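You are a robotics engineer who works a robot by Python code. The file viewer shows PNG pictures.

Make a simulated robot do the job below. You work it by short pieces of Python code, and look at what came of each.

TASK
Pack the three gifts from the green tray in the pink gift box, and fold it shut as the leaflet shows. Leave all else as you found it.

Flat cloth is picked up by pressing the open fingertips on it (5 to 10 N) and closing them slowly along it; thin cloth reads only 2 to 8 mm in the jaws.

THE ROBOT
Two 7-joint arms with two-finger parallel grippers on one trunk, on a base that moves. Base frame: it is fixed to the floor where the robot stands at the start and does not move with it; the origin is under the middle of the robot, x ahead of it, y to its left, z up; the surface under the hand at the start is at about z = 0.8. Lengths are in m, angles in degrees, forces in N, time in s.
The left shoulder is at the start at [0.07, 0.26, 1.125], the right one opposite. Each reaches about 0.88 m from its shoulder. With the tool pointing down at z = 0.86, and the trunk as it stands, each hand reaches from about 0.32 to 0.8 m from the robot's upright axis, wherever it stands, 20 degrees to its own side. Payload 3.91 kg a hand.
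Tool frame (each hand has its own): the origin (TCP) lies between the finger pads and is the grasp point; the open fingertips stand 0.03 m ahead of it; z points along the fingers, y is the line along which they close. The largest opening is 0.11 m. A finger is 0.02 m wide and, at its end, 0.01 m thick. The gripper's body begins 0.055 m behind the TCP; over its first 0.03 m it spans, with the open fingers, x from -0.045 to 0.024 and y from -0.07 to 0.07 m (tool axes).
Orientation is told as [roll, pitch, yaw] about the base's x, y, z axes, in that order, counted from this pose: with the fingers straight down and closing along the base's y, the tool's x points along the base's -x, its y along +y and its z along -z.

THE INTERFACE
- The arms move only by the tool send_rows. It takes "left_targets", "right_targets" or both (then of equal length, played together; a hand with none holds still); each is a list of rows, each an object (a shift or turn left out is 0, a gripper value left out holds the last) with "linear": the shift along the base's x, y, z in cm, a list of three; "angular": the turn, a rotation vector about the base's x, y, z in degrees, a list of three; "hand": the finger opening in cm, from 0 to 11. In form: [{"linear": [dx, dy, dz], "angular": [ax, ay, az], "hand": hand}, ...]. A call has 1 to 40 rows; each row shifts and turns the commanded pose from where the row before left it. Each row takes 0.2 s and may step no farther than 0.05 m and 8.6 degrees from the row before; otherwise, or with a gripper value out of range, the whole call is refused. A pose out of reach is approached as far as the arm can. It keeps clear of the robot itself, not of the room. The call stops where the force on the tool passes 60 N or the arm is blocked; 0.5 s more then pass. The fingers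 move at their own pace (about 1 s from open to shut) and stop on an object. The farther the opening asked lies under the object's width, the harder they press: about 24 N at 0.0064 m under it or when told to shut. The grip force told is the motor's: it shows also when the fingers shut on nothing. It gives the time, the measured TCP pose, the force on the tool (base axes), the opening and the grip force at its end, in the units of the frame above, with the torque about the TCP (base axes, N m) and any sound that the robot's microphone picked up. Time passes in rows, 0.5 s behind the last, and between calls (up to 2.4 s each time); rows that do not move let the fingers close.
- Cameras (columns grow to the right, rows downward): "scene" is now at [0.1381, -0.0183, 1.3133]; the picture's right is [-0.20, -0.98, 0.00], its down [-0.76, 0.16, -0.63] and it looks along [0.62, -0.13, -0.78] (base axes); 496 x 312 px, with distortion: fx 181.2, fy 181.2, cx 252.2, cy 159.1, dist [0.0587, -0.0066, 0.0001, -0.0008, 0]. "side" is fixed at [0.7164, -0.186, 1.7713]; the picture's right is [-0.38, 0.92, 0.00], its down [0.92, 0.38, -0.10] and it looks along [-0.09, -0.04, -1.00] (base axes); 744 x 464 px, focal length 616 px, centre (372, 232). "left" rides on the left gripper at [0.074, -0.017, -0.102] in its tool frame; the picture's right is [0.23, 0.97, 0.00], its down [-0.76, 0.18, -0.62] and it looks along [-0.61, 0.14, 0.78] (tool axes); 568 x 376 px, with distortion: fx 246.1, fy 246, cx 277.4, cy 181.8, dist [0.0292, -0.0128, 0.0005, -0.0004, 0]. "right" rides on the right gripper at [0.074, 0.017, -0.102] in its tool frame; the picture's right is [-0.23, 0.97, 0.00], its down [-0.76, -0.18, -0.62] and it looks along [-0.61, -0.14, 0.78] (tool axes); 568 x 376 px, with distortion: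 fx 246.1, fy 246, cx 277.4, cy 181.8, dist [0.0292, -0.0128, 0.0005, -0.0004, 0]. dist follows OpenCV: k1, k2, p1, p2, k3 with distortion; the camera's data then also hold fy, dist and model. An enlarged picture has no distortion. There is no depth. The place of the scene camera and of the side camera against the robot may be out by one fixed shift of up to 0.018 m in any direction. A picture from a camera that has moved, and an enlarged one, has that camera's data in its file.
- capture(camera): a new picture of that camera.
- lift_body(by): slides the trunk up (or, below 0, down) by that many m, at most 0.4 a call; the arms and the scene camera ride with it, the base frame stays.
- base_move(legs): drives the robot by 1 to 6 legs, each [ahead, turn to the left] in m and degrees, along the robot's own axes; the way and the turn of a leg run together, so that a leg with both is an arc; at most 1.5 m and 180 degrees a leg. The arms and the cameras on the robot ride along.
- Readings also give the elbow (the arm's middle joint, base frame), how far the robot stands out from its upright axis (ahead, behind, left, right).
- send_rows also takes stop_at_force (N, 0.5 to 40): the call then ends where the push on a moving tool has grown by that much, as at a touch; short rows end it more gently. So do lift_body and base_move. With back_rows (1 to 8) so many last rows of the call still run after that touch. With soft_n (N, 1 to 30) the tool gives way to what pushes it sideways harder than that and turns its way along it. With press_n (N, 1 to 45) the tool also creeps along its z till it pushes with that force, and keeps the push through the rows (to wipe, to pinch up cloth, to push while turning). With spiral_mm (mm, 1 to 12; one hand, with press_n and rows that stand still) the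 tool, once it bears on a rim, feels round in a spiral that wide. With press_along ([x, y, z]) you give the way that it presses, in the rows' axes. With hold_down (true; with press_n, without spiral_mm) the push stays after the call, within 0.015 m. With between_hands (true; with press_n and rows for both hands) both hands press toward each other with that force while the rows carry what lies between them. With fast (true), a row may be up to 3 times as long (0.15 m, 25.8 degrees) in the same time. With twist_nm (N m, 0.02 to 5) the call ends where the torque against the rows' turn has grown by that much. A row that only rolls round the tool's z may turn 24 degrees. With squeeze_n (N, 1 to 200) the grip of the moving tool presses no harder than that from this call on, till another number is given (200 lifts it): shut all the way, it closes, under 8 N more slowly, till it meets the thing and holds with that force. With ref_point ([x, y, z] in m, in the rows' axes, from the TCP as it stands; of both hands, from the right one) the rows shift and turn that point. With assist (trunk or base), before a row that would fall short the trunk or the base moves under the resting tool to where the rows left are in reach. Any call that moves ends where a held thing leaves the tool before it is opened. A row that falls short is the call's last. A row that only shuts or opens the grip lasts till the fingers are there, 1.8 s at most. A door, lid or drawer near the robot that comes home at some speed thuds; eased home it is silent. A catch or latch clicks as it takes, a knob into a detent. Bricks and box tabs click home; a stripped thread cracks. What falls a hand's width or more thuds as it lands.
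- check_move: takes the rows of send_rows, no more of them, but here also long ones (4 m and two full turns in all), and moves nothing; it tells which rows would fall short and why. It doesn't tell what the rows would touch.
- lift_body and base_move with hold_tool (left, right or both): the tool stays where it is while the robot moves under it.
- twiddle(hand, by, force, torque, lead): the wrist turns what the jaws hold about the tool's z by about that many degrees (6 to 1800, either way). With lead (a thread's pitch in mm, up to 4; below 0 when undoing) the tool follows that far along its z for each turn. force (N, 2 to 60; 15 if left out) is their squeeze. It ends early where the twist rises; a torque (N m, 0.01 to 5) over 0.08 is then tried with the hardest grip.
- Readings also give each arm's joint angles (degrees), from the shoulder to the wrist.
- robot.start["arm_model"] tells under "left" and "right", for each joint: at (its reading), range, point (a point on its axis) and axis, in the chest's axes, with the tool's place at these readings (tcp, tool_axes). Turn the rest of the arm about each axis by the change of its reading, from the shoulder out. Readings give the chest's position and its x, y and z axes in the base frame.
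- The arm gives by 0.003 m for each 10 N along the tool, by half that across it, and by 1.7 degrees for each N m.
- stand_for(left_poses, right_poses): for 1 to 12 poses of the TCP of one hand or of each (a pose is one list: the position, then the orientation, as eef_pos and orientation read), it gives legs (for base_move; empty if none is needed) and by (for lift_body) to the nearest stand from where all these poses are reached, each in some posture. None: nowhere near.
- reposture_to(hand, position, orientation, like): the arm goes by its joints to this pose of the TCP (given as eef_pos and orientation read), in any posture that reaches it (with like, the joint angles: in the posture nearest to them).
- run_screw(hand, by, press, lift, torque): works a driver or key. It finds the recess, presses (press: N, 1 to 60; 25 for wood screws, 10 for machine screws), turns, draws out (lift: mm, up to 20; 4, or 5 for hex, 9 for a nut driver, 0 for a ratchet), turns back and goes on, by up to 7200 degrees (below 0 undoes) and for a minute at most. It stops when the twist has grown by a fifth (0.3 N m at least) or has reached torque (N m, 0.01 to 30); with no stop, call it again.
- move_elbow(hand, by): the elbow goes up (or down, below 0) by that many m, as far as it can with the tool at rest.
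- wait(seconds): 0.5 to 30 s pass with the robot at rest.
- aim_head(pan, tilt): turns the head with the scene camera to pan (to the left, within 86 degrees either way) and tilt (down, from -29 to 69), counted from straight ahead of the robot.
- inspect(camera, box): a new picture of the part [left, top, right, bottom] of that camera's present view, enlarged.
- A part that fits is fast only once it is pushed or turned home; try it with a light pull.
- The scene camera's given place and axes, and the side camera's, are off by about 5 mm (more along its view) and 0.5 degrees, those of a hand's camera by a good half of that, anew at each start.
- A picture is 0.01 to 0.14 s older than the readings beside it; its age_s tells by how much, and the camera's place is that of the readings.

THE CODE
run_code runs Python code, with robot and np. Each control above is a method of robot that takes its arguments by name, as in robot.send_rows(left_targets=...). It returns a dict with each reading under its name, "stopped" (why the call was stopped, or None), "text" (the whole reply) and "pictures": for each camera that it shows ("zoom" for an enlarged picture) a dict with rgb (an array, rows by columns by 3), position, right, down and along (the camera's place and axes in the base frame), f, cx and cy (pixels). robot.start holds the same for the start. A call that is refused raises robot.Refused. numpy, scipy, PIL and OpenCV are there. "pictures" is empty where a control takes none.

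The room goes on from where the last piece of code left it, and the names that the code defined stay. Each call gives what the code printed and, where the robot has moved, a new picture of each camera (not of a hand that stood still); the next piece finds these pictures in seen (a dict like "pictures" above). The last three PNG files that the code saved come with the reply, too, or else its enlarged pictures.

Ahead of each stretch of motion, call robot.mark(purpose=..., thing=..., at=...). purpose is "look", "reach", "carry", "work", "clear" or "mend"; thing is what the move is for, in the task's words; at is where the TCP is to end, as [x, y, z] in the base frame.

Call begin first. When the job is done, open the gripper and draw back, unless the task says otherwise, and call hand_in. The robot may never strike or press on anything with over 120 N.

Request:
begin()

```text
The code runs in /workdir/runs/start0.
t: 0.0
left_eef_pos: [0.3786, 0.0788, 1.0273]
left_orientation: [0.0, -0.1, 0.1]
left_wrist_force: [0.1, 0.5, 0.3]
left_moment: [-0.01, -0.01, 0.01]
left_gripper_width: 0.1097
left_finger_force: 0.0
left_joint angles: [119.7, 14.0, -89.3, 125.5, -78.7, 27.9, -155.6]
left_elbow: [0.3959, 0.3208, 1.3118]
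right_eef_pos: [0.5485, -0.2701, 0.9465]
right_orientation: [0.0, 0.0, -0.1]
right_wrist_force: [-0.4, -1.2, -0.4]
right_moment: [0.01, 0.02, 0.01]
right_gripper_width: 0.1101
right_finger_force: 0.0
right_joint angles: [109.5, 33.4, -105.7, 96.0, -83.6, 15.6, 151.3]
right_elbow: [0.3848, -0.4464, 1.2247]
trunk travel left (down, up): [-0.635, 0.305]
robot x, y, heading: [0.0001, -0.0027, -0.0]
stands out: [0.6, 0.284, 0.387, 0.52]
chest position: [0.0015, 0.0003, 1.1256]
chest axes: [[1.0, 0.0, -0.0002], [0.0, 1.0, 0.0001], [0.0002, -0.0001, 1.0]]
head pan, tilt: [-11.7, 50.9]
at 0 s; pictures: scene, right, left, side
```

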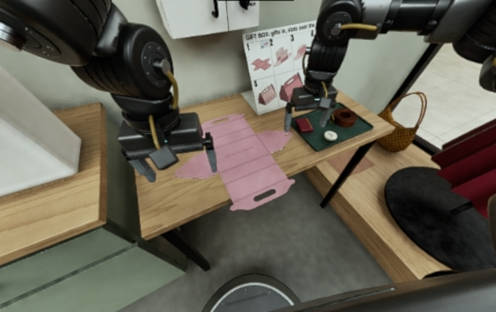

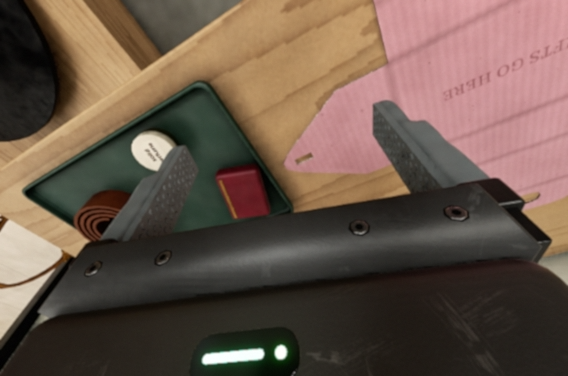

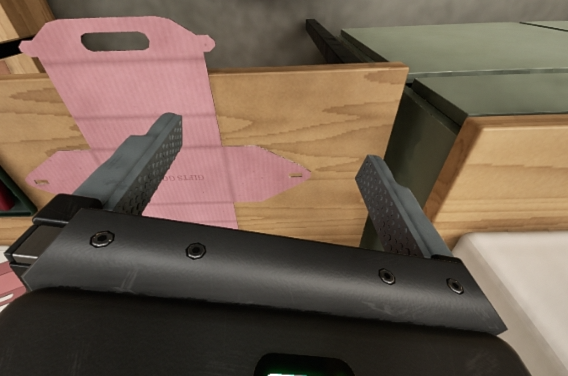

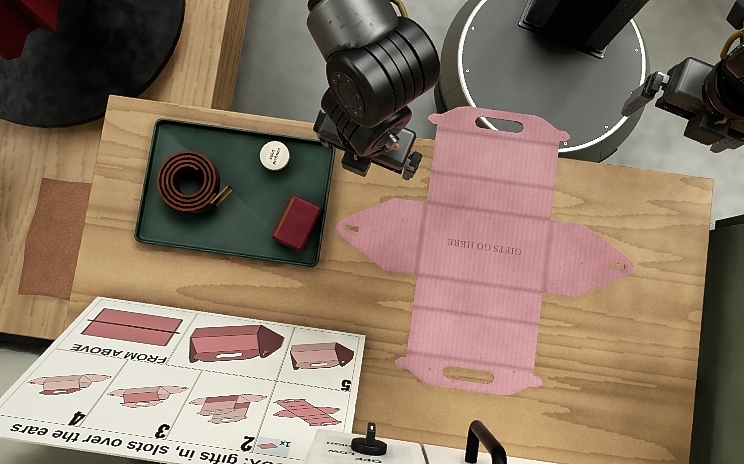

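```python
from PIL import Image
import cv2
def save(p,name,rot=0):
    im=Image.fromarray(p['rgb']); 
    if rot: im=im.rotate(rot,expand=True)
    im.save(name); return im.size
r=robot.inspect(camera='scene',box=[232,15,332,120]); print(save(r['pictures']['zoom'],'a.png'))
r=robot.inspect(camera='side',box=[0,285,380,464]); print(save(r['pictures']['zoom'],'b.png',180))
r=robot.inspect(camera='side',box=[320,90,650,410]); print(save(r['pictures']['zoom'],'c.png'))
print(r['text']); print(robot.start.keys()); print(robot.start['arm_model'])
```

```text
(496, 312)
(744, 464)
(744, 464)
1.45 times; it has an f, cx and cy of its own
dict_keys(['stopped', 'text', 't', 'left_eef_pos', 'left_orientation', 'left_wrist_force', 'left_moment', 'left_gripper_width', 'left_finger_force', 'left_joint angles', 'left_elbow', 'right_eef_pos', 'right_orientation', 'right_wrist_force', 'right_moment', 'right_gripper_width', 'right_finger_force', 'right_joint angles', 'right_elbow', 'trunk travel left (down, up)', 'robot x, y, heading', 'stands out', 'chest position', 'chest axes', 'head pan, tilt', 'pictures', 'arm_model'])
{'left': {'at': [119.73, 14.04, -89.3, 125.47, -78.73, 27.91, -155.61], 'range': [[-66.0, 170.0], [-23.0, 147.0], [-147.0, 147.0], [2.0, 144.0], [-84.0, 84.0], [-115.0, 115.0], [-172.0, 172.0]], 'point': [[0.0698, 0.1879, 0.0001], [0.0698, 0.2602, 0.0001], [0.1654, 0.2878, 0.0547], [0.3949, 0.322, 0.1862], [0.3451, 0.0947, 0.1607], [0.3781, 0.0796, 0.0922], [0.3781, 0.0796, 0.0372]], 'axis': [[0.0, -1.0, 0.0001], [-0.496, 0.0001, 0.8683], [-0.8424, -0.2427, -0.4812], [0.4986, -0.012, -0.8668], [-0.8047, 0.3653, -0.4679], [0.4135, 0.9105, -0.0002], [0.0002, 0.0001, 1.0]], 'slides': [False, False, False, False, False, False, False], 'tcp': [0.378, 0.0796, -0.0978], 'tool_axes':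 [[-1.0, 0.0005, 0.0002], [0.0005, 1.0, -0.0001], [-0.0002, -0.0001, -1.0]]}, 'right': {'at': [109.49, 33.39, -105.72, 95.99, -83.65, 15.61, 151.25], 'range': [[-66.0, 170.0], [-23.0, 147.0], [-147.0, 147.0], [2.0, 144.0], [-84.0, 84.0], [-115.0, 115.0], [-172.0, 172.0]], 'point': [[0.0698, -0.1877, 0.0001], [0.0698, -0.2601, 0.0001], [0.1591, -0.3225, 0.0317], [0.3859, -0.4434, 0.1031], [0.5292, -0.2589, 0.0866], [0.5474, -0.269, 0.0119], [0.5474, -0.269, -0.0431]], 'axis': [[0.0, -1.0, 0.0001], [0.3338, -0.0001, -0.9427], [0.7871, -0.5503, 0.2787], [-0.1807, 0.2263, 0.9571], [0.8443, -0.4635, 0.269], [0.4814, 0.8765, -0.0007], [-0.0004, -0.0006, -1.0]], 'slides': [False, False, False, False, False, False, False], 'tcp': [0.5473, -0.2691, -0.1781], 'tool_axes': [[-1.0, 0.0005, 0.0004], [0.0005, 1.0, -0.0006], [-0.0004, -0.0006, -1.0]]}}
at 0 s; pictures: a.png, b.png, c.png
```

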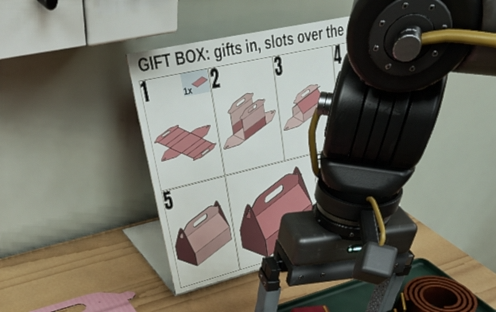

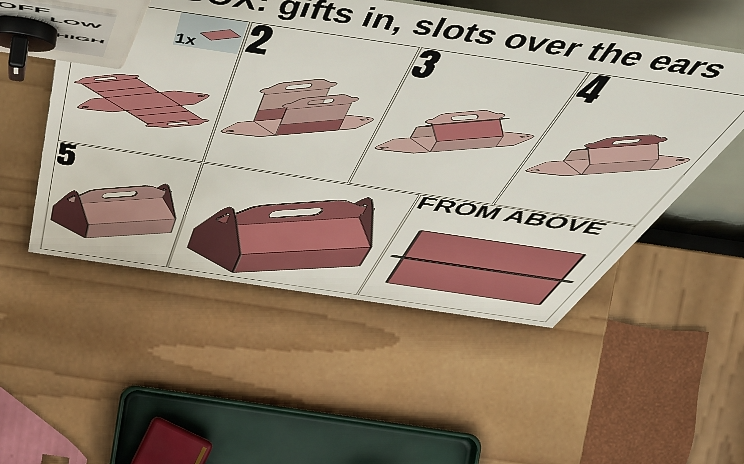

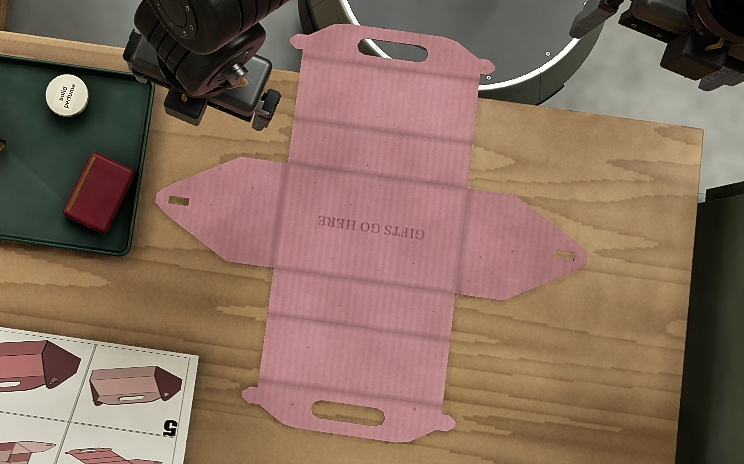

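```python
r=robot.inspect(camera='side',box=[170,360,360,464]); print(save(r['pictures']['zoom'],'a.png',180))
r=robot.inspect(camera='side',box=[10,350,200,445]); print(save(r['pictures']['zoom'],'b.png',180))
r=robot.inspect(camera='side',box=[175,305,365,390]); print(save(r['pictures']['zoom'],'c.png',180))
```

```text
(744, 464)
(744, 464)
(744, 464)
at 0 s; pictures: a.png, b.png, c.png
```

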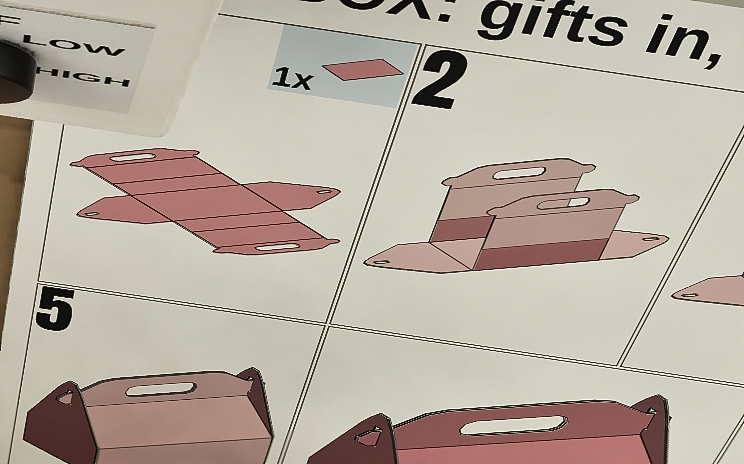

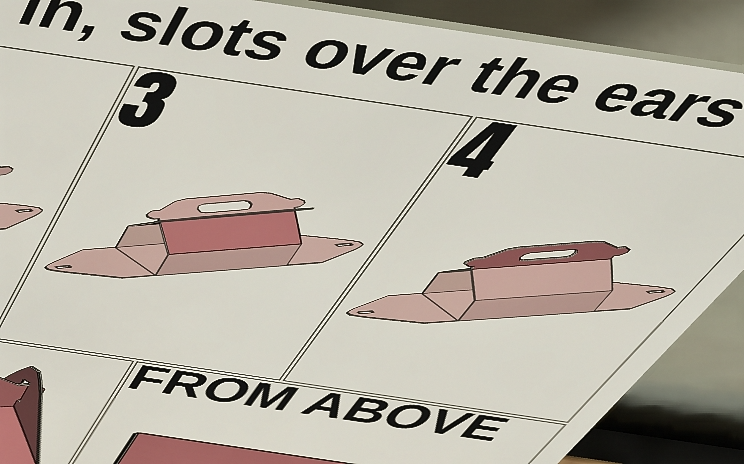

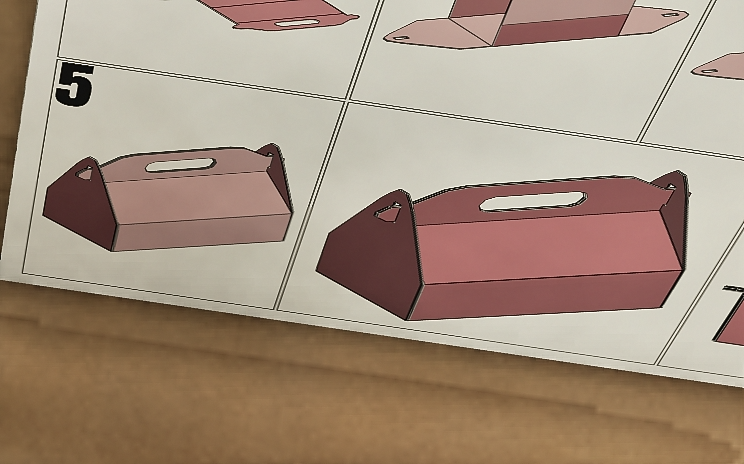

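```python
np.set_printoptions(precision=4,suppress=True)
P0=robot.start['pictures']
for k,p in P0.items(): print(k,{a:b for a,b in p.items() if a!='rgb'})
def ray(p,u,v):
    fx=p['f']; fy=p.get('fy',fx)
    if p.get('dist') is not None:
        K=np.array([[fx,0,p['cx']],[0,fy,p['cy']],[0,0,1]])
        x,y=cv2.undistortPoints(np.array([[[u,v]]],float),K,np.array(p['dist'],float))[0,0]
    else: x,y=(u-p['cx'])/fx,(v-p['cy'])/fy
    d=np.array(p['along'])+x*np.array(p['right'])+y*np.array(p['down'])
    return np.array(p['position']),d/np.linalg.norm(d)
def onz(p,u,v,z):
    o,d=ray(p,u,v); return o+d*(z-o[2])/d[2]
def proj(p,X):
    X=np.asarray(X,float); D=X-np.array(p['position'])
    z=D@np.array(p['along']); x=D@np.array(p['right'])/z; y=D@np.array(p['down'])/z
    if p.get('dist') is not None:
        k1,k2,p1,p2,k3=p['dist']; r2=x*x+y*y; s=1+k1*r2+k2*r2*r2+k3*r2**3
        x,y=x*s+2*p1*x*y+p2*(r2+2*x*x), y*s+p1*(r2+2*y*y)+2*p2*x*y
    return np.stack([p['cx']+p['f']*x,p['cy']+p.get('fy',p['f'])*y],-1)
def tri(*obs):
    A=np.zeros((3,3));b=np.zeros(3);R=[ray(*o) for o in obs]
    for o,d in R:
        M=np.eye(3)-np.outer(d,d);A+=M;b+=M@o
    X=np.linalg.solve(A,b)
    return X,[float(np.linalg.norm(np.cross(X-o,d))) for o,d in R]
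def zoom(cam,box,name=None):
    p=robot.inspect(camera=cam,box=list(box))['pictures']['zoom']
    if name: save(p,name)
    return p
zs=zoom('scene',[165,100,305,220],'a.png')
zt=zoom('side',[125,110,345,275],'b.png')
zg=zoom('scene',[280,90,385,160],'c.png')
```

```text
scene {'position': array([ 0.1381, -0.0183,  1.3133]), 'right': array([-0.2032, -0.9791,  0.    ]), 'down': array([-0.7604,  0.1578, -0.6299]), 'along': array([ 0.6168, -0.128 , -0.7766]), 'f': 181.2, 'cx': 252.2, 'cy': 159.1, 'fy': 181.2, 'dist': array([ 0.0587, -0.0066,  0.0001, -0.0008,  0.    ]), 'model': 'radial', 'age_s': 0.123}
right {'position': array([ 0.4733, -0.2519,  1.0476]), 'right': array([0.2293, 0.9733, 0.0004]), 'down': array([ 0.762 , -0.1798,  0.6221]), 'along': array([ 0.6056, -0.1423, -0.783 ]), 'f': 246.1, 'cx': 277.4, 'cy': 181.8, 'fy': 246.0, 'dist': array([ 0.0292, -0.0128,  0.0005, -0.0004,  0.    ]), 'model': 'radial', 'age_s': 0.105}
left {'position': array([0.305 , 0.0629, 1.1292]), 'right': array([-0.2254,  0.9743,  0.0002]), 'down': array([0.7626, 0.1764, 0.6224]), 'along': array([ 0.6063,  0.1404, -0.7827]), 'f': 246.1, 'cx': 277.4, 'cy': 181.8, 'fy': 246.0, 'dist': array([ 0.0292, -0.0128,  0.0005, -0.0004,  0.    ]), 'model': 'radial', 'age_s': 0.131}
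side {'position': array([ 0.7164, -0.186 ,  1.7713]), 'right': array([-0.3834,  0.9236,  0.    ]), 'down': array([ 0.919 ,  0.3815, -0.0992]), 'along': array([-0.0916, -0.038 , -0.9951]), 'f': 616.0, 'cx': 372.0, 'cy': 232.0, 'age_s': 0.105}
at 0 s; pictures: a.png, b.png, c.png
```

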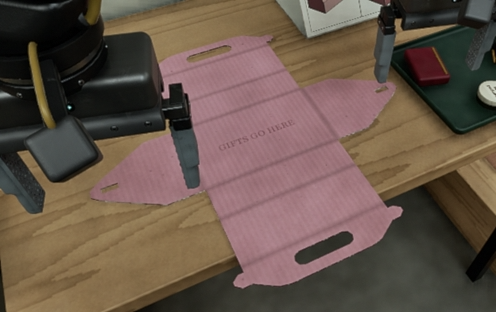

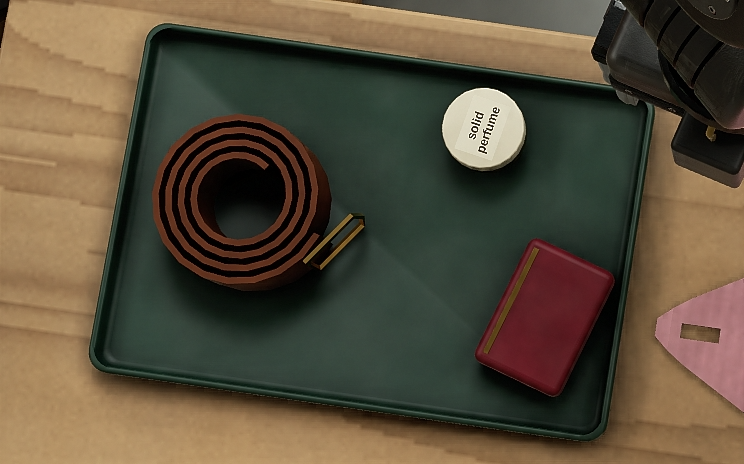

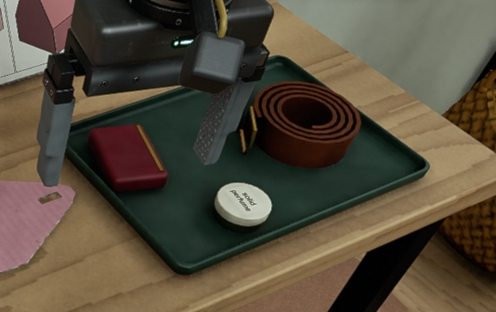

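```python
zl=zoom('left',[10,0,330,220],'a.png')
zr=zoom('right',[60,70,340,250],'b.png')
zb=zoom('side',[320,90,650,410],'c.png')
for z in (zl,zr,zb): print({a:b for a,b in z.items() if a!='rgb'})
```

```text
{'position': array([0.305 , 0.0629, 1.1292]), 'right': array([-0.2254,  0.9743,  0.0002]), 'down': array([0.7626, 0.1764, 0.6224]), 'along': array([ 0.6063,  0.1404, -0.7827]), 'f': 425.3, 'cx': 466.4, 'cy': 310.5, 'age_s': 0.131}
{'position': array([ 0.4733, -0.2519,  1.0476]), 'right': array([0.2293, 0.9733, 0.0004]), 'down': array([ 0.762 , -0.1798,  0.6221]), 'along': array([ 0.6056, -0.1423, -0.783 ]), 'f': 505.7, 'cx': 439.5, 'cy': 232.6, 'age_s': 0.105}
{'position': array([ 0.7164, -0.186 ,  1.7713]), 'right': array([-0.3834,  0.9236,  0.    ]), 'down': array([ 0.919 ,  0.3815, -0.0992]), 'along': array([-0.0916, -0.038 , -0.9951]), 'f': 893.2, 'cx': 208.2, 'cy': 205.9, 'age_s': 0.105}
at 0 s; pictures: a.png, b.png, c.png
```

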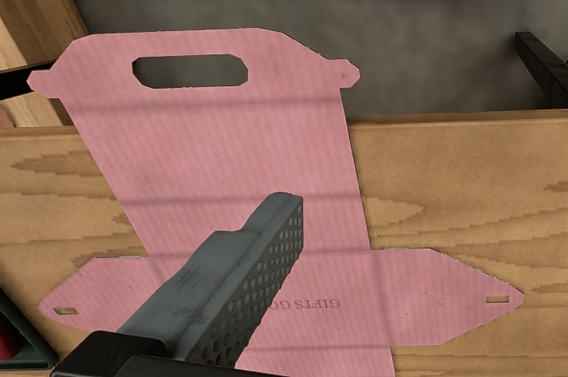

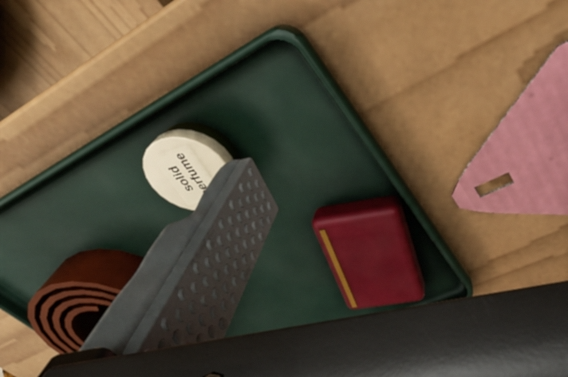

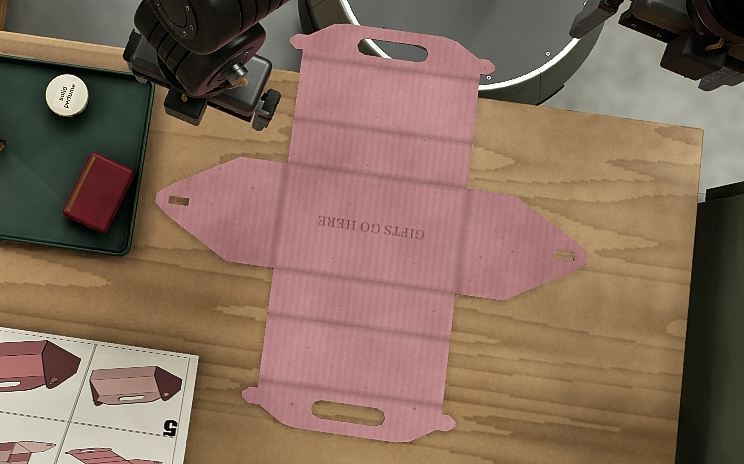

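```python
F={'slotR':dict(l=(zl,65.5,311),r=(zr,494.5,185),s=(zb,179,201),c=(zs,381.5,89)),
'slotL':dict(l=(zl,497.5,299.5),s=(zb,565,256),c=(zs,109,187)),
'earNR':dict(l=(zl,27,80),s=(zb,290,41),c=(zs,402,211)),
'earNL':dict(l=(zl,360,72),s=(zb,495,67),c=(zs,234,283)),
'hole':dict(l=(zl,190,71),s=(zb,393,51),c=(zs,324,247.5)),
'tipR':dict(l=(zl,38,309),r=(zr,453,200),s=(zb,155,198),c=(zs,396,85)),
'perf':dict(r=(zr,186,173),s=(zt,483,128),c=(zg,243,201))}
for k,f in F.items():
    print(k,tri(*f.values()))
    ks=list(f)
    for i in range(len(ks)):
        for j in range(i): print('   ',ks[i],ks[j],tri(f[ks[i]],f[ks[j]]))
    for c,o in f.items(): print('   z=.8',c,onz(*o,0.8))
```

```text
slotR (array([ 0.6348, -0.2568,  0.81  ]), [0.004992860245618209, 0.0031643295592042103, 0.002835259281201503, 0.005556803373454844])
    r l (array([ 0.6371, -0.2563,  0.8074]), [0.0038004392113220294, 0.0038004392113222167])
    s l (array([ 0.6361, -0.2528,  0.8127]), [0.0011583608846383806, 0.0011583608846382288])
    s r (array([ 0.6347, -0.2559,  0.8043]), [0.0016032226462212211, 0.0016032226462212714])
    c l (array([ 0.6565, -0.2724,  0.7906]), [0.002258215058038048, 0.0022582150580375405])
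    c r (array([ 0.6238, -0.2572,  0.8208]), [0.00012141823006284702, 0.00012141823006297852])
    c s (array([ 0.6337, -0.2577,  0.8117]), [0.004125454541456632, 0.004125454541456477])
   z=.8 l [ 0.65   -0.2645  0.8   ]
   z=.8 r [ 0.6377 -0.2576  0.8   ]
   z=.8 s [ 0.6343 -0.2546  0.8   ]
   z=.8 c [ 0.6442 -0.2674  0.8   ]
slotL (array([0.5313, 0.1458, 0.8118]), [0.0007058423858797886, 0.00565137007460311, 0.005034364928515565])
    s l (array([0.5313, 0.148 , 0.8135]), [0.003127672164555513, 0.003127672164555317])
    c l (array([0.5726, 0.1591, 0.7554]), [0.0010135886554612859, 0.0010135886554612534])
    c s (array([0.5312, 0.1463, 0.8115]), [0.005337164092915787, 0.0053371640929159225])
   z=.8 l [0.54   0.1482 0.8   ]
   z=.8 s [0.5289 0.156  0.8   ]
   z=.8 c [0.5387 0.1443 0.8   ]
earNR (array([ 0.4238, -0.2132,  0.8084]), [0.003215012147844475, 0.0036867162777920403, 0.005778151649687906])
    s l (array([ 0.4255, -0.2094,  0.8122]), [8.98216176653617e-05, 8.982161766536154e-05])
    c l (array([ 0.4314, -0.2252,  0.792 ]), [0.0018249819453411426, 0.0018249819453412665])
    c s (array([ 0.4221, -0.2137,  0.8077]), [0.004530834786662317, 0.004530834786662222])
   z=.8 l [ 0.4301 -0.2197  0.8   ]
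   z=.8 s [ 0.4217 -0.2097  0.8   ]
   z=.8 c [ 0.4249 -0.2211  0.8   ]
earNL (array([0.368 , 0.0049, 0.8148]), [0.0029187297351704737, 0.0035976816892978923, 0.005689139597268137])
    s l (array([0.3692, 0.0076, 0.8199]), [9.363712098783066e-05, 9.363712098784809e-05])
    c l (array([0.3763, 0.0013, 0.7897]), [0.0011808626221803046, 0.001180862622180337])
    c s (array([0.3667, 0.0039, 0.8152]), [0.004509234158302468, 0.004509234158302496])
   z=.8 l [0.3734 0.0041 0.8   ]
   z=.8 s [0.3618 0.0115 0.8   ]
   z=.8 c [0.3725 0.0001 0.8   ]
hole (array([ 0.3925, -0.1044,  0.8116]), [0.0033608823718557176, 0.0037093123805261715, 0.005880945621093537])
    s l (array([ 0.3941, -0.1009,  0.8163]), [0.0003351551844529245, 0.00033515518445289367])
    c l (array([ 0.4011, -0.1138,  0.7898]), [0.0008161684708095064, 0.0008161684708093165])
    c s (array([ 0.3908, -0.105 ,  0.8115]), [0.004588800413930568, 0.004588800413930508])
   z=.8 l [ 0.3989 -0.1091  0.8   ]
   z=.8 s [ 0.3883 -0.0997  0.8   ]
   z=.8 c [ 0.3952 -0.1115  0.8   ]
tipR (array([ 0.6408, -0.2826,  0.808 ]), [0.0038654584537529562, 0.0030537719930288022, 0.0033494633121183975, 0.005624740513839272])
    r l (array([ 0.6414, -0.2817,  0.8071]), [0.003263769173912043, 0.003263769173911875])
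    s l (array([ 0.6422, -0.279 ,  0.8104]), [0.000182473697869149, 0.00018247369786911932])
    s r (array([ 0.6413, -0.2816,  0.8017]), [0.001586157474536514, 0.001586157474536571])
    c l (array([ 0.6593, -0.2977,  0.7916]), [0.001967792445897791, 0.0019677924458978415])
    c r (array([ 0.6271, -0.2809,  0.8218]), [0.0005048466102128512, 0.0005048466102129559])
    c s (array([ 0.6403, -0.2834,  0.8092]), [0.004464015142406999, 0.004464015142406972])
   z=.8 l [ 0.6533 -0.29    0.8   ]
   z=.8 r [ 0.6425 -0.2834  0.8   ]
   z=.8 s [ 0.6413 -0.2802  0.8   ]
   z=.8 c [ 0.6482 -0.2927  0.8   ]
perf (array([ 0.5763, -0.4095,  0.829 ]), [0.001796532628214104, 0.0016878477442660196, 0.0032042642273668073])
    s r (array([ 0.5769, -0.4088,  0.8265]), [0.00023547924883764423, 0.00023547924883750662])
    c r (array([ 0.5749, -0.409 ,  0.8307]), [0.0024415116619537097, 0.002441511661953717])
    c s (array([ 0.5764, -0.4099,  0.8303]), [0.0023551270216800296, 0.0023551270216802585])
   z=.8 r [ 0.5892 -0.428   0.8   ]
   z=.8 s [ 0.5731 -0.4149  0.8   ]
   z=.8 c [ 0.6034 -0.4372  0.8   ]
at 0 s; pictures: none, as the robot has not moved
```

```python
ZT=0.806
sR=onz(*F['slotR']['s'],ZT); sL=onz(*F['slotL']['s'],ZT)
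C=(sR+sL)/2; V=(sL-sR)/np.linalg.norm(sL-sR); U=np.cross(V,[0,0,1]); Zv=np.array([0,0,1.])
print(C,U,V,np.degrees(np.arctan2(U[1],U[0])),np.linalg.norm(sL-sR))
def rect(p,O,A,B,ar,br,res,grid=0.02,name=None):
    # columns along A, rows along B
    a=np.arange(ar[0],ar[1],res); b=np.arange(br[0],br[1],res)
    X=O+a[None,:,None]*A+b[:,None,None]*B
    uv=proj(p,X).astype(np.float32)
    im=cv2.remap(p['rgb'],uv[...,0],uv[...,1],cv2.INTER_CUBIC)
    if grid:
        ov=im.copy()
        for g in np.arange(np.ceil(ar[0]/grid),np.floor(ar[1]/grid)+1):
            c=int(round((g*grid-ar[0])/res)); cv2.line(ov,(c,0),(c,im.shape[0]),(0,255,255),1)
        for g in np.arange(np.ceil(br[0]/grid),np.floor(br[1]/grid)+1):
            c=int(round((g*grid-br[0])/res)); cv2.line(ov,(0,c),(im.shape[1],c),(0,255,255),1)
        im=cv2.addWeighted(im,0.75,ov,0.25,0)
        for g in np.arange(np.ceil(ar[0]/grid),np.floor(ar[1]/grid)+1):
            c=int(round((g*grid-ar[0])/res)); cv2.putText(im,'%d'%round(g*grid*1000),(c+1,10),0,0.33,(0,0,255),1)
        for g in np.arange(np.ceil(br[0]/grid),np.floor(br[1]/grid)+1):
            c=int(round((g*grid-br[0])/res)); cv2.putText(im,'%d'%round(g*grid*1000),(0,c-1),0,0.33,(0,0,255),1)
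    if name: Image.fromarray(im).save(name)
    return im
rect(zb,C,V,U,(-0.26,0.26),(-0.26,0.26),0.0005,name='a.png')
z1=zoom('side',[328,185,445,290]); rect(z1,C,V,U,(-0.25,-0.08),(-0.075,0.075),0.0002,grid=0.01,name='b.png')
z2=zoom('side',[385,300,500,400]); rect(z2,C,V,U,(-0.13,0.03),(0.09,0.23),0.0002,grid=0.01,name='c.png')
```

```text
[ 0.5824 -0.0502  0.806 ] [ 0.9686  0.2486 -0.    ] [-0.2486  0.9686  0.    ] 14.394807571751112 0.42133687195236724
at 0 s; pictures: a.png, b.png, c.png
```

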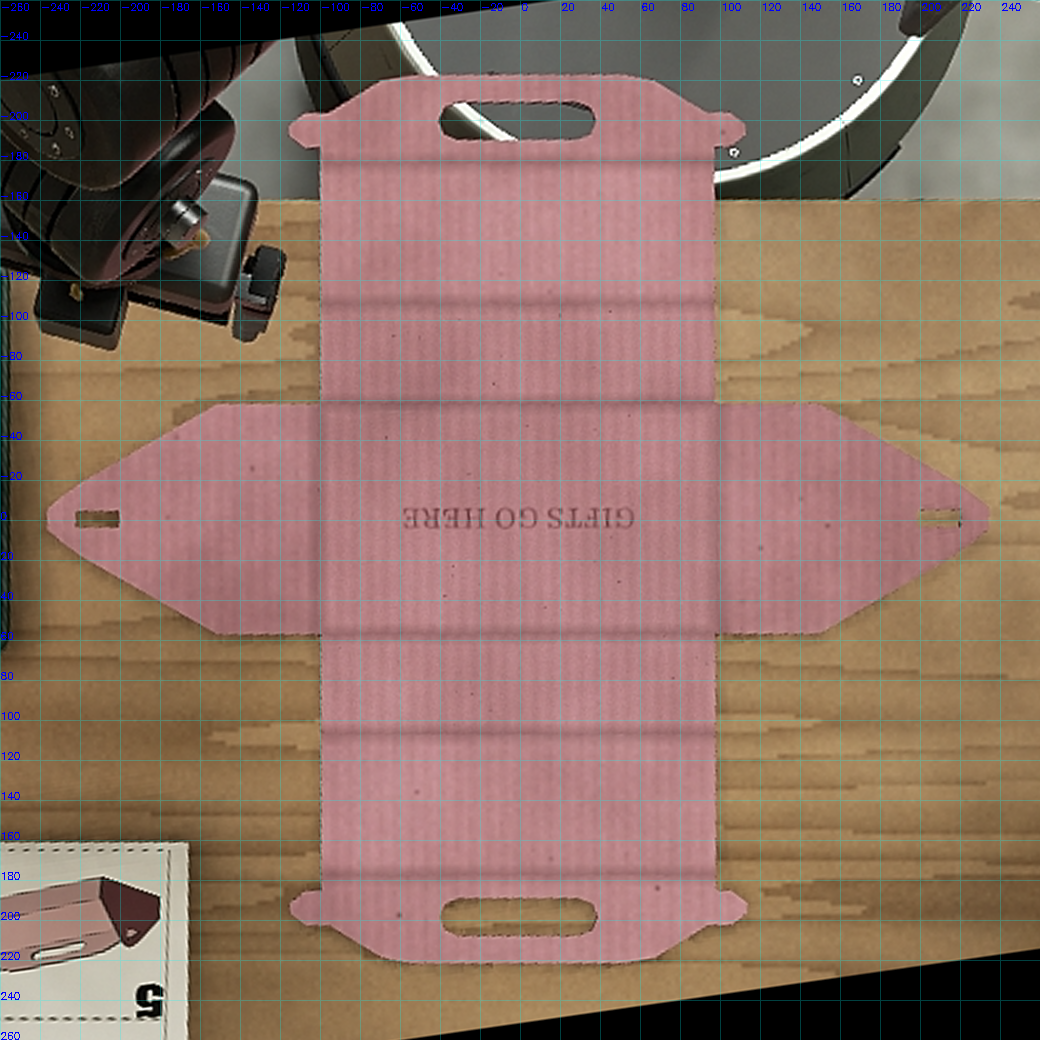

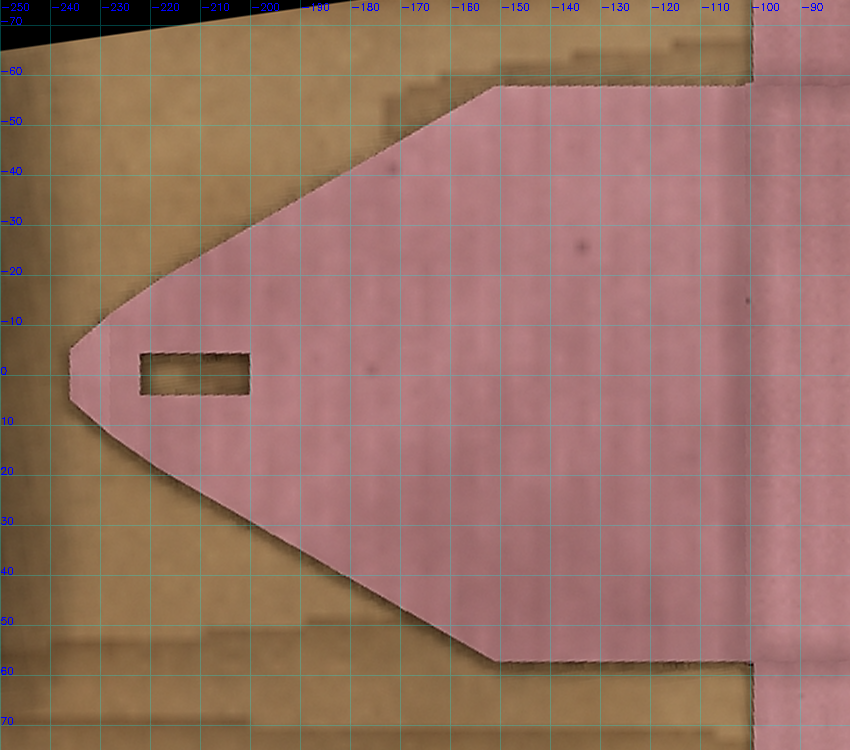

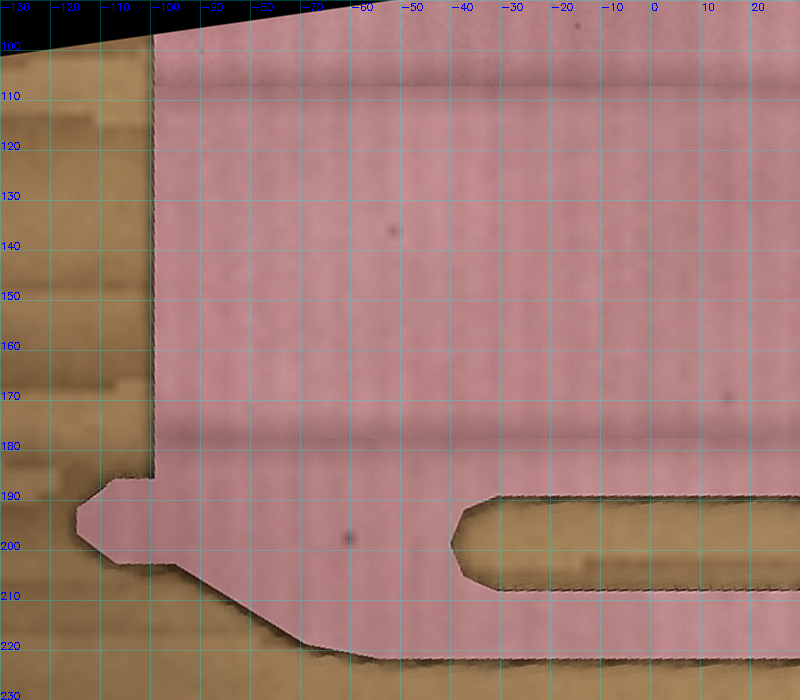

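```python
z3=zoom('scene',[240,110,300,160],'a.png')
z4=zoom('right',[270,90,390,190],'b.png')
z5=zoom('left',[220,130,325,215],'c.png')
```

```text
at 0 s; pictures: a.png, b.png, c.png
```

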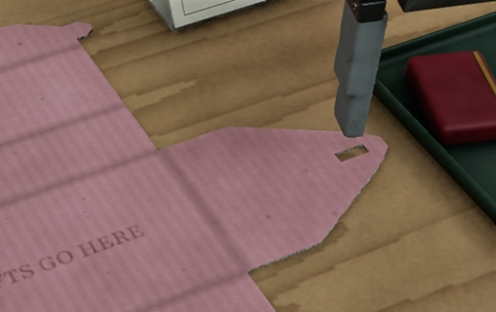

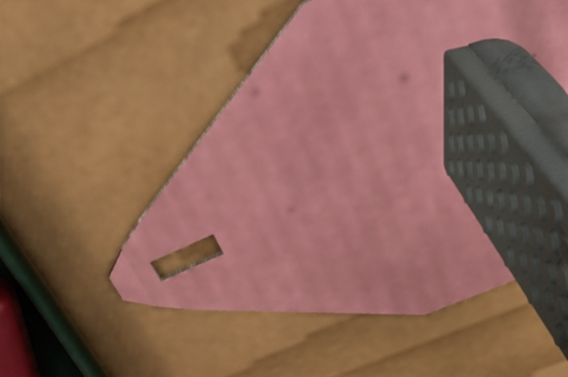

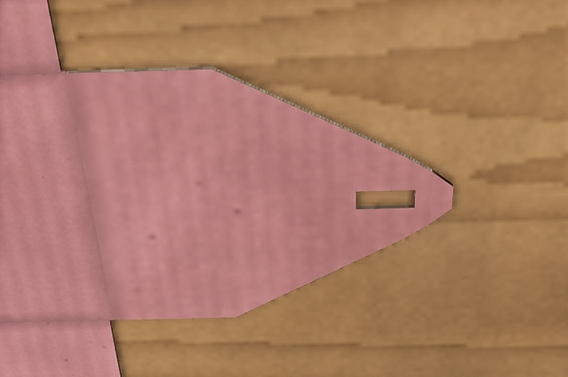

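```python
rect(zs,C,V,U,(-0.26,0.26),(-0.26,0.26),0.0005,name='a.png')
rect(zl,C,V,U,(-0.26,0.26),(-0.26,0.26),0.0005,name='b.png')
z6=zoom('scene',[195,100,260,140],'c.png')
```

```text
at 0 s; pictures: a.png, b.png, c.png
```

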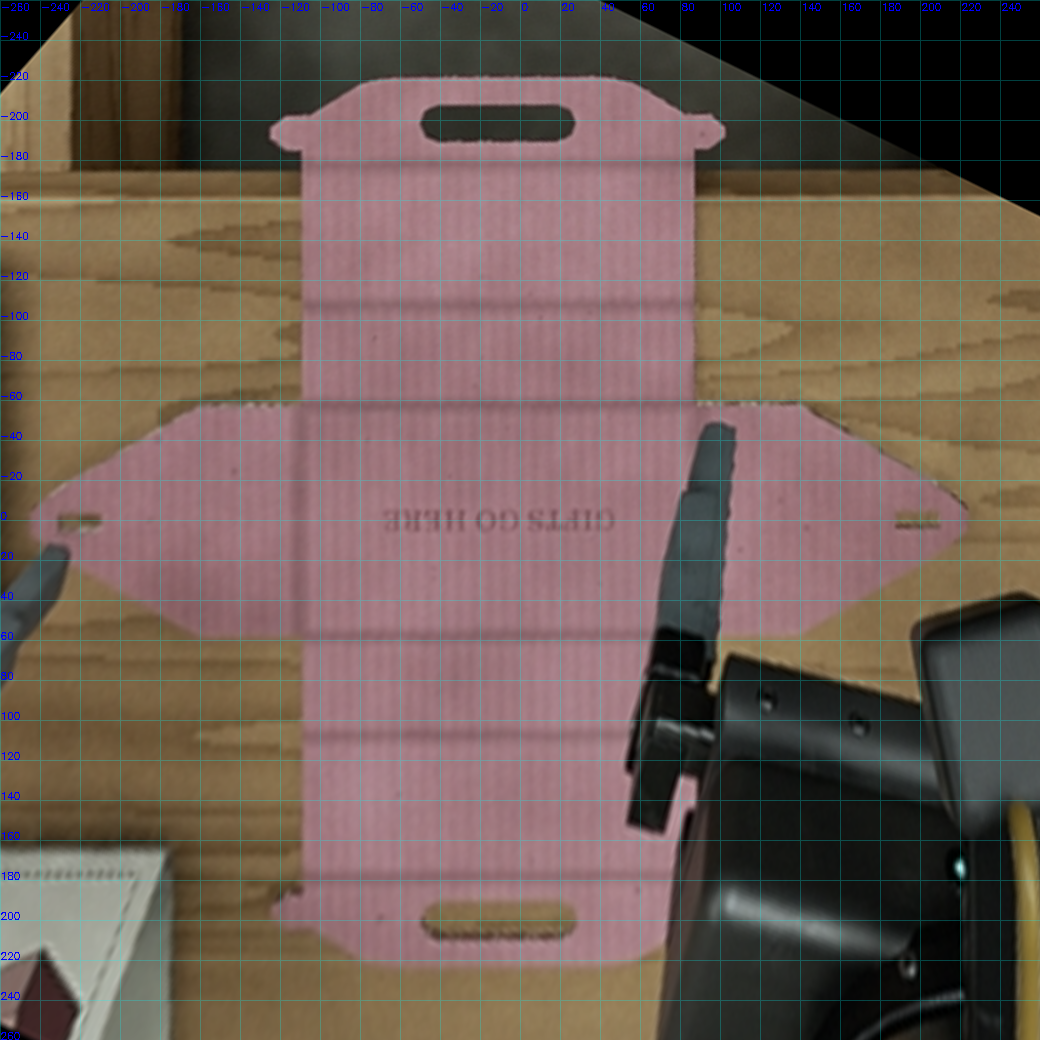

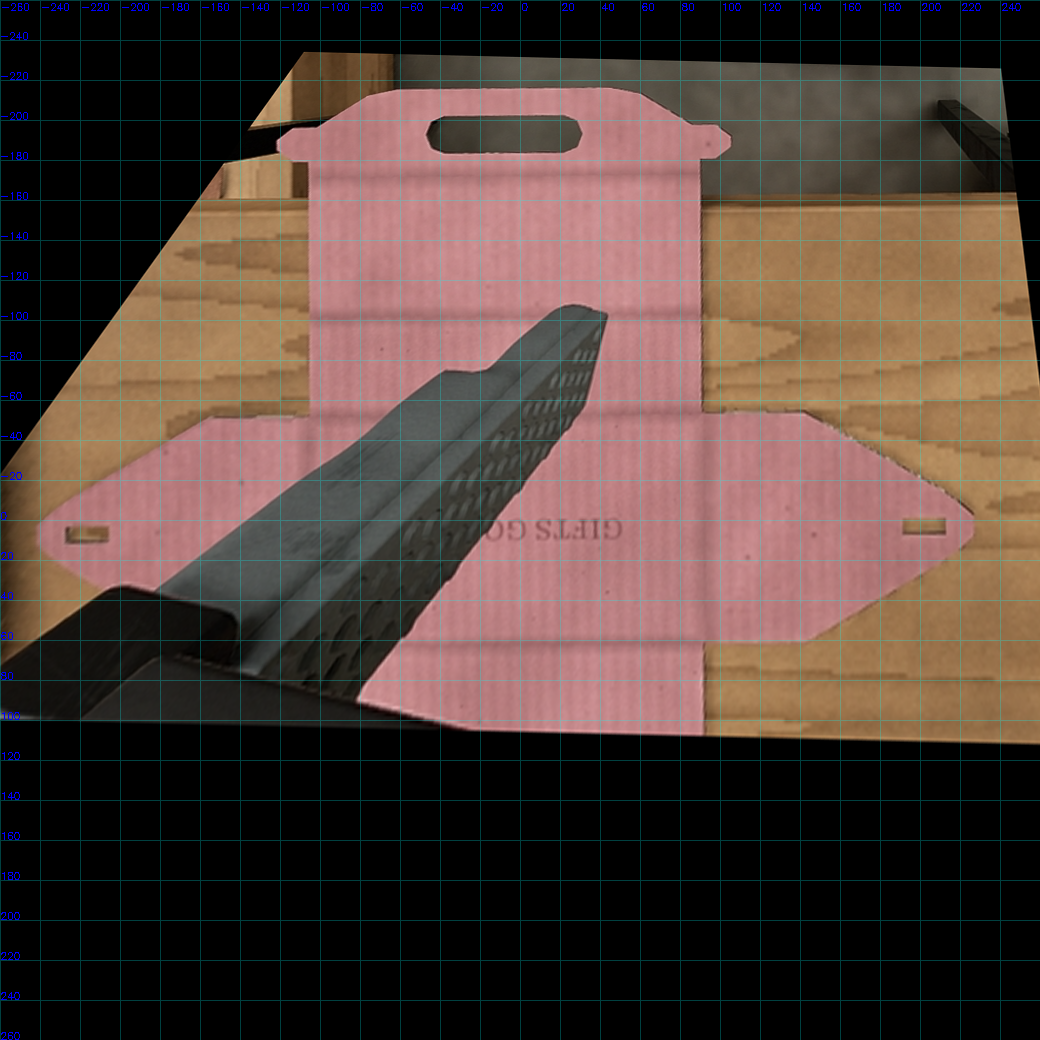

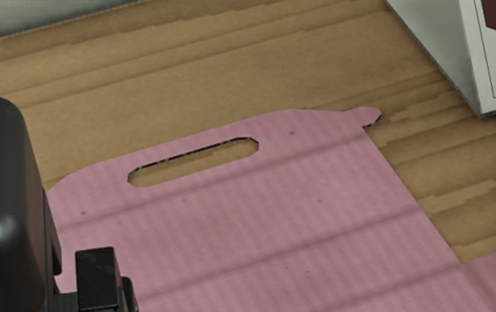

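```python
z7=zoom('scene',[145,0,285,88],'a.png')
z8=zoom('side',[290,300,620,464],'b.png')
z9=zoom('scene',[125,135,225,195],'c.png')
```

```text
at 0 s; pictures: a.png, b.png, c.png
```

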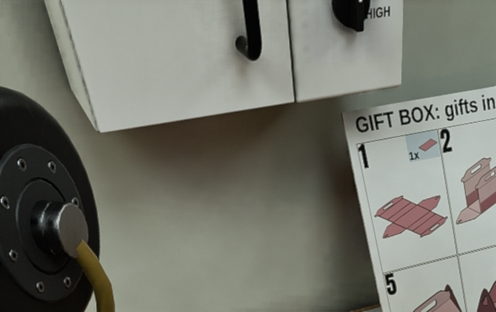

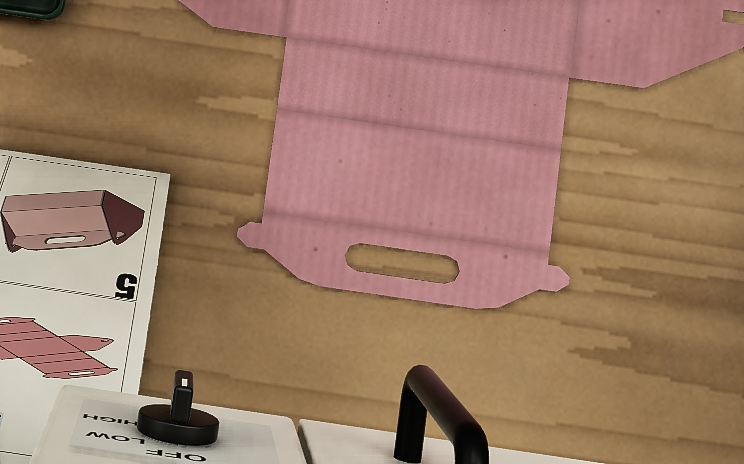

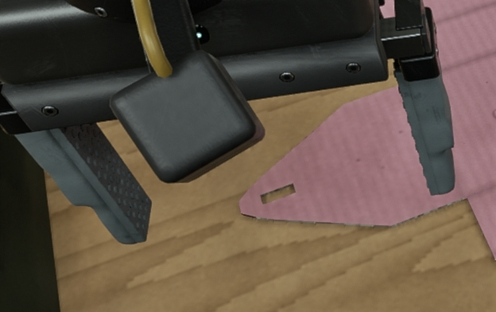

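```python
def B(X): D=np.asarray(X)-C; return np.array([D@U,D@V,D[2]])
for n,a,b in [('corner',(401,85),(63,386)),('gap',(296,102),(297,418)),('handle',(253,57),(420,368)),('knob',(360,31),(184,372))]:
    X,e=tri((z7,*a),(z8,*b)); print(n,X,B(X),e)
X,e=tri((z3,177,28),(z8,170,174)); print('leaflet bl',X,B(X),e)
rect(zt,C+[0,0,0.02],V,U,(-0.56,-0.24),(-0.16,0.08),0.0003,grid=0.01,name='a.png')
rect(zg,C+[0,0,0.02],V,U,(-0.56,-0.24),(-0.16,0.08),0.0003,grid=0.01,name='b.png')
rect(zr,C+[0,0,0.02],V,U,(-0.56,-0.24),(-0.16,0.08),0.0003,grid=0.01,name='c.png')
print(B(onz(*F['slotR']['r'],ZT)))
```

```text
corner [ 0.8683 -0.188   1.1071] [ 0.2427 -0.2046  0.3011] [0.0042317370911004884, 0.0042317370911004615]
gap [ 0.84   -0.0826  1.108 ] [ 0.2415 -0.0955  0.302 ] [0.004638187542331218, 0.004638187542331294]
handle [ 0.7918 -0.0477  1.155 ] [ 0.2034 -0.0496  0.349 ] [0.003211531557528823, 0.0032115315575288626]
knob [ 0.8313 -0.1423  1.1589] [ 0.2182 -0.1511  0.3529] [0.0039850865669931405, 0.003985086566993186]
leaflet bl [ 0.7783 -0.1753  0.8137] [ 0.1587 -0.1699  0.0077] [0.004712408323440496, 0.004712408323440382]
[-0.0018 -0.2136  0.    ]
at 0 s; pictures: a.png, b.png, c.png
```

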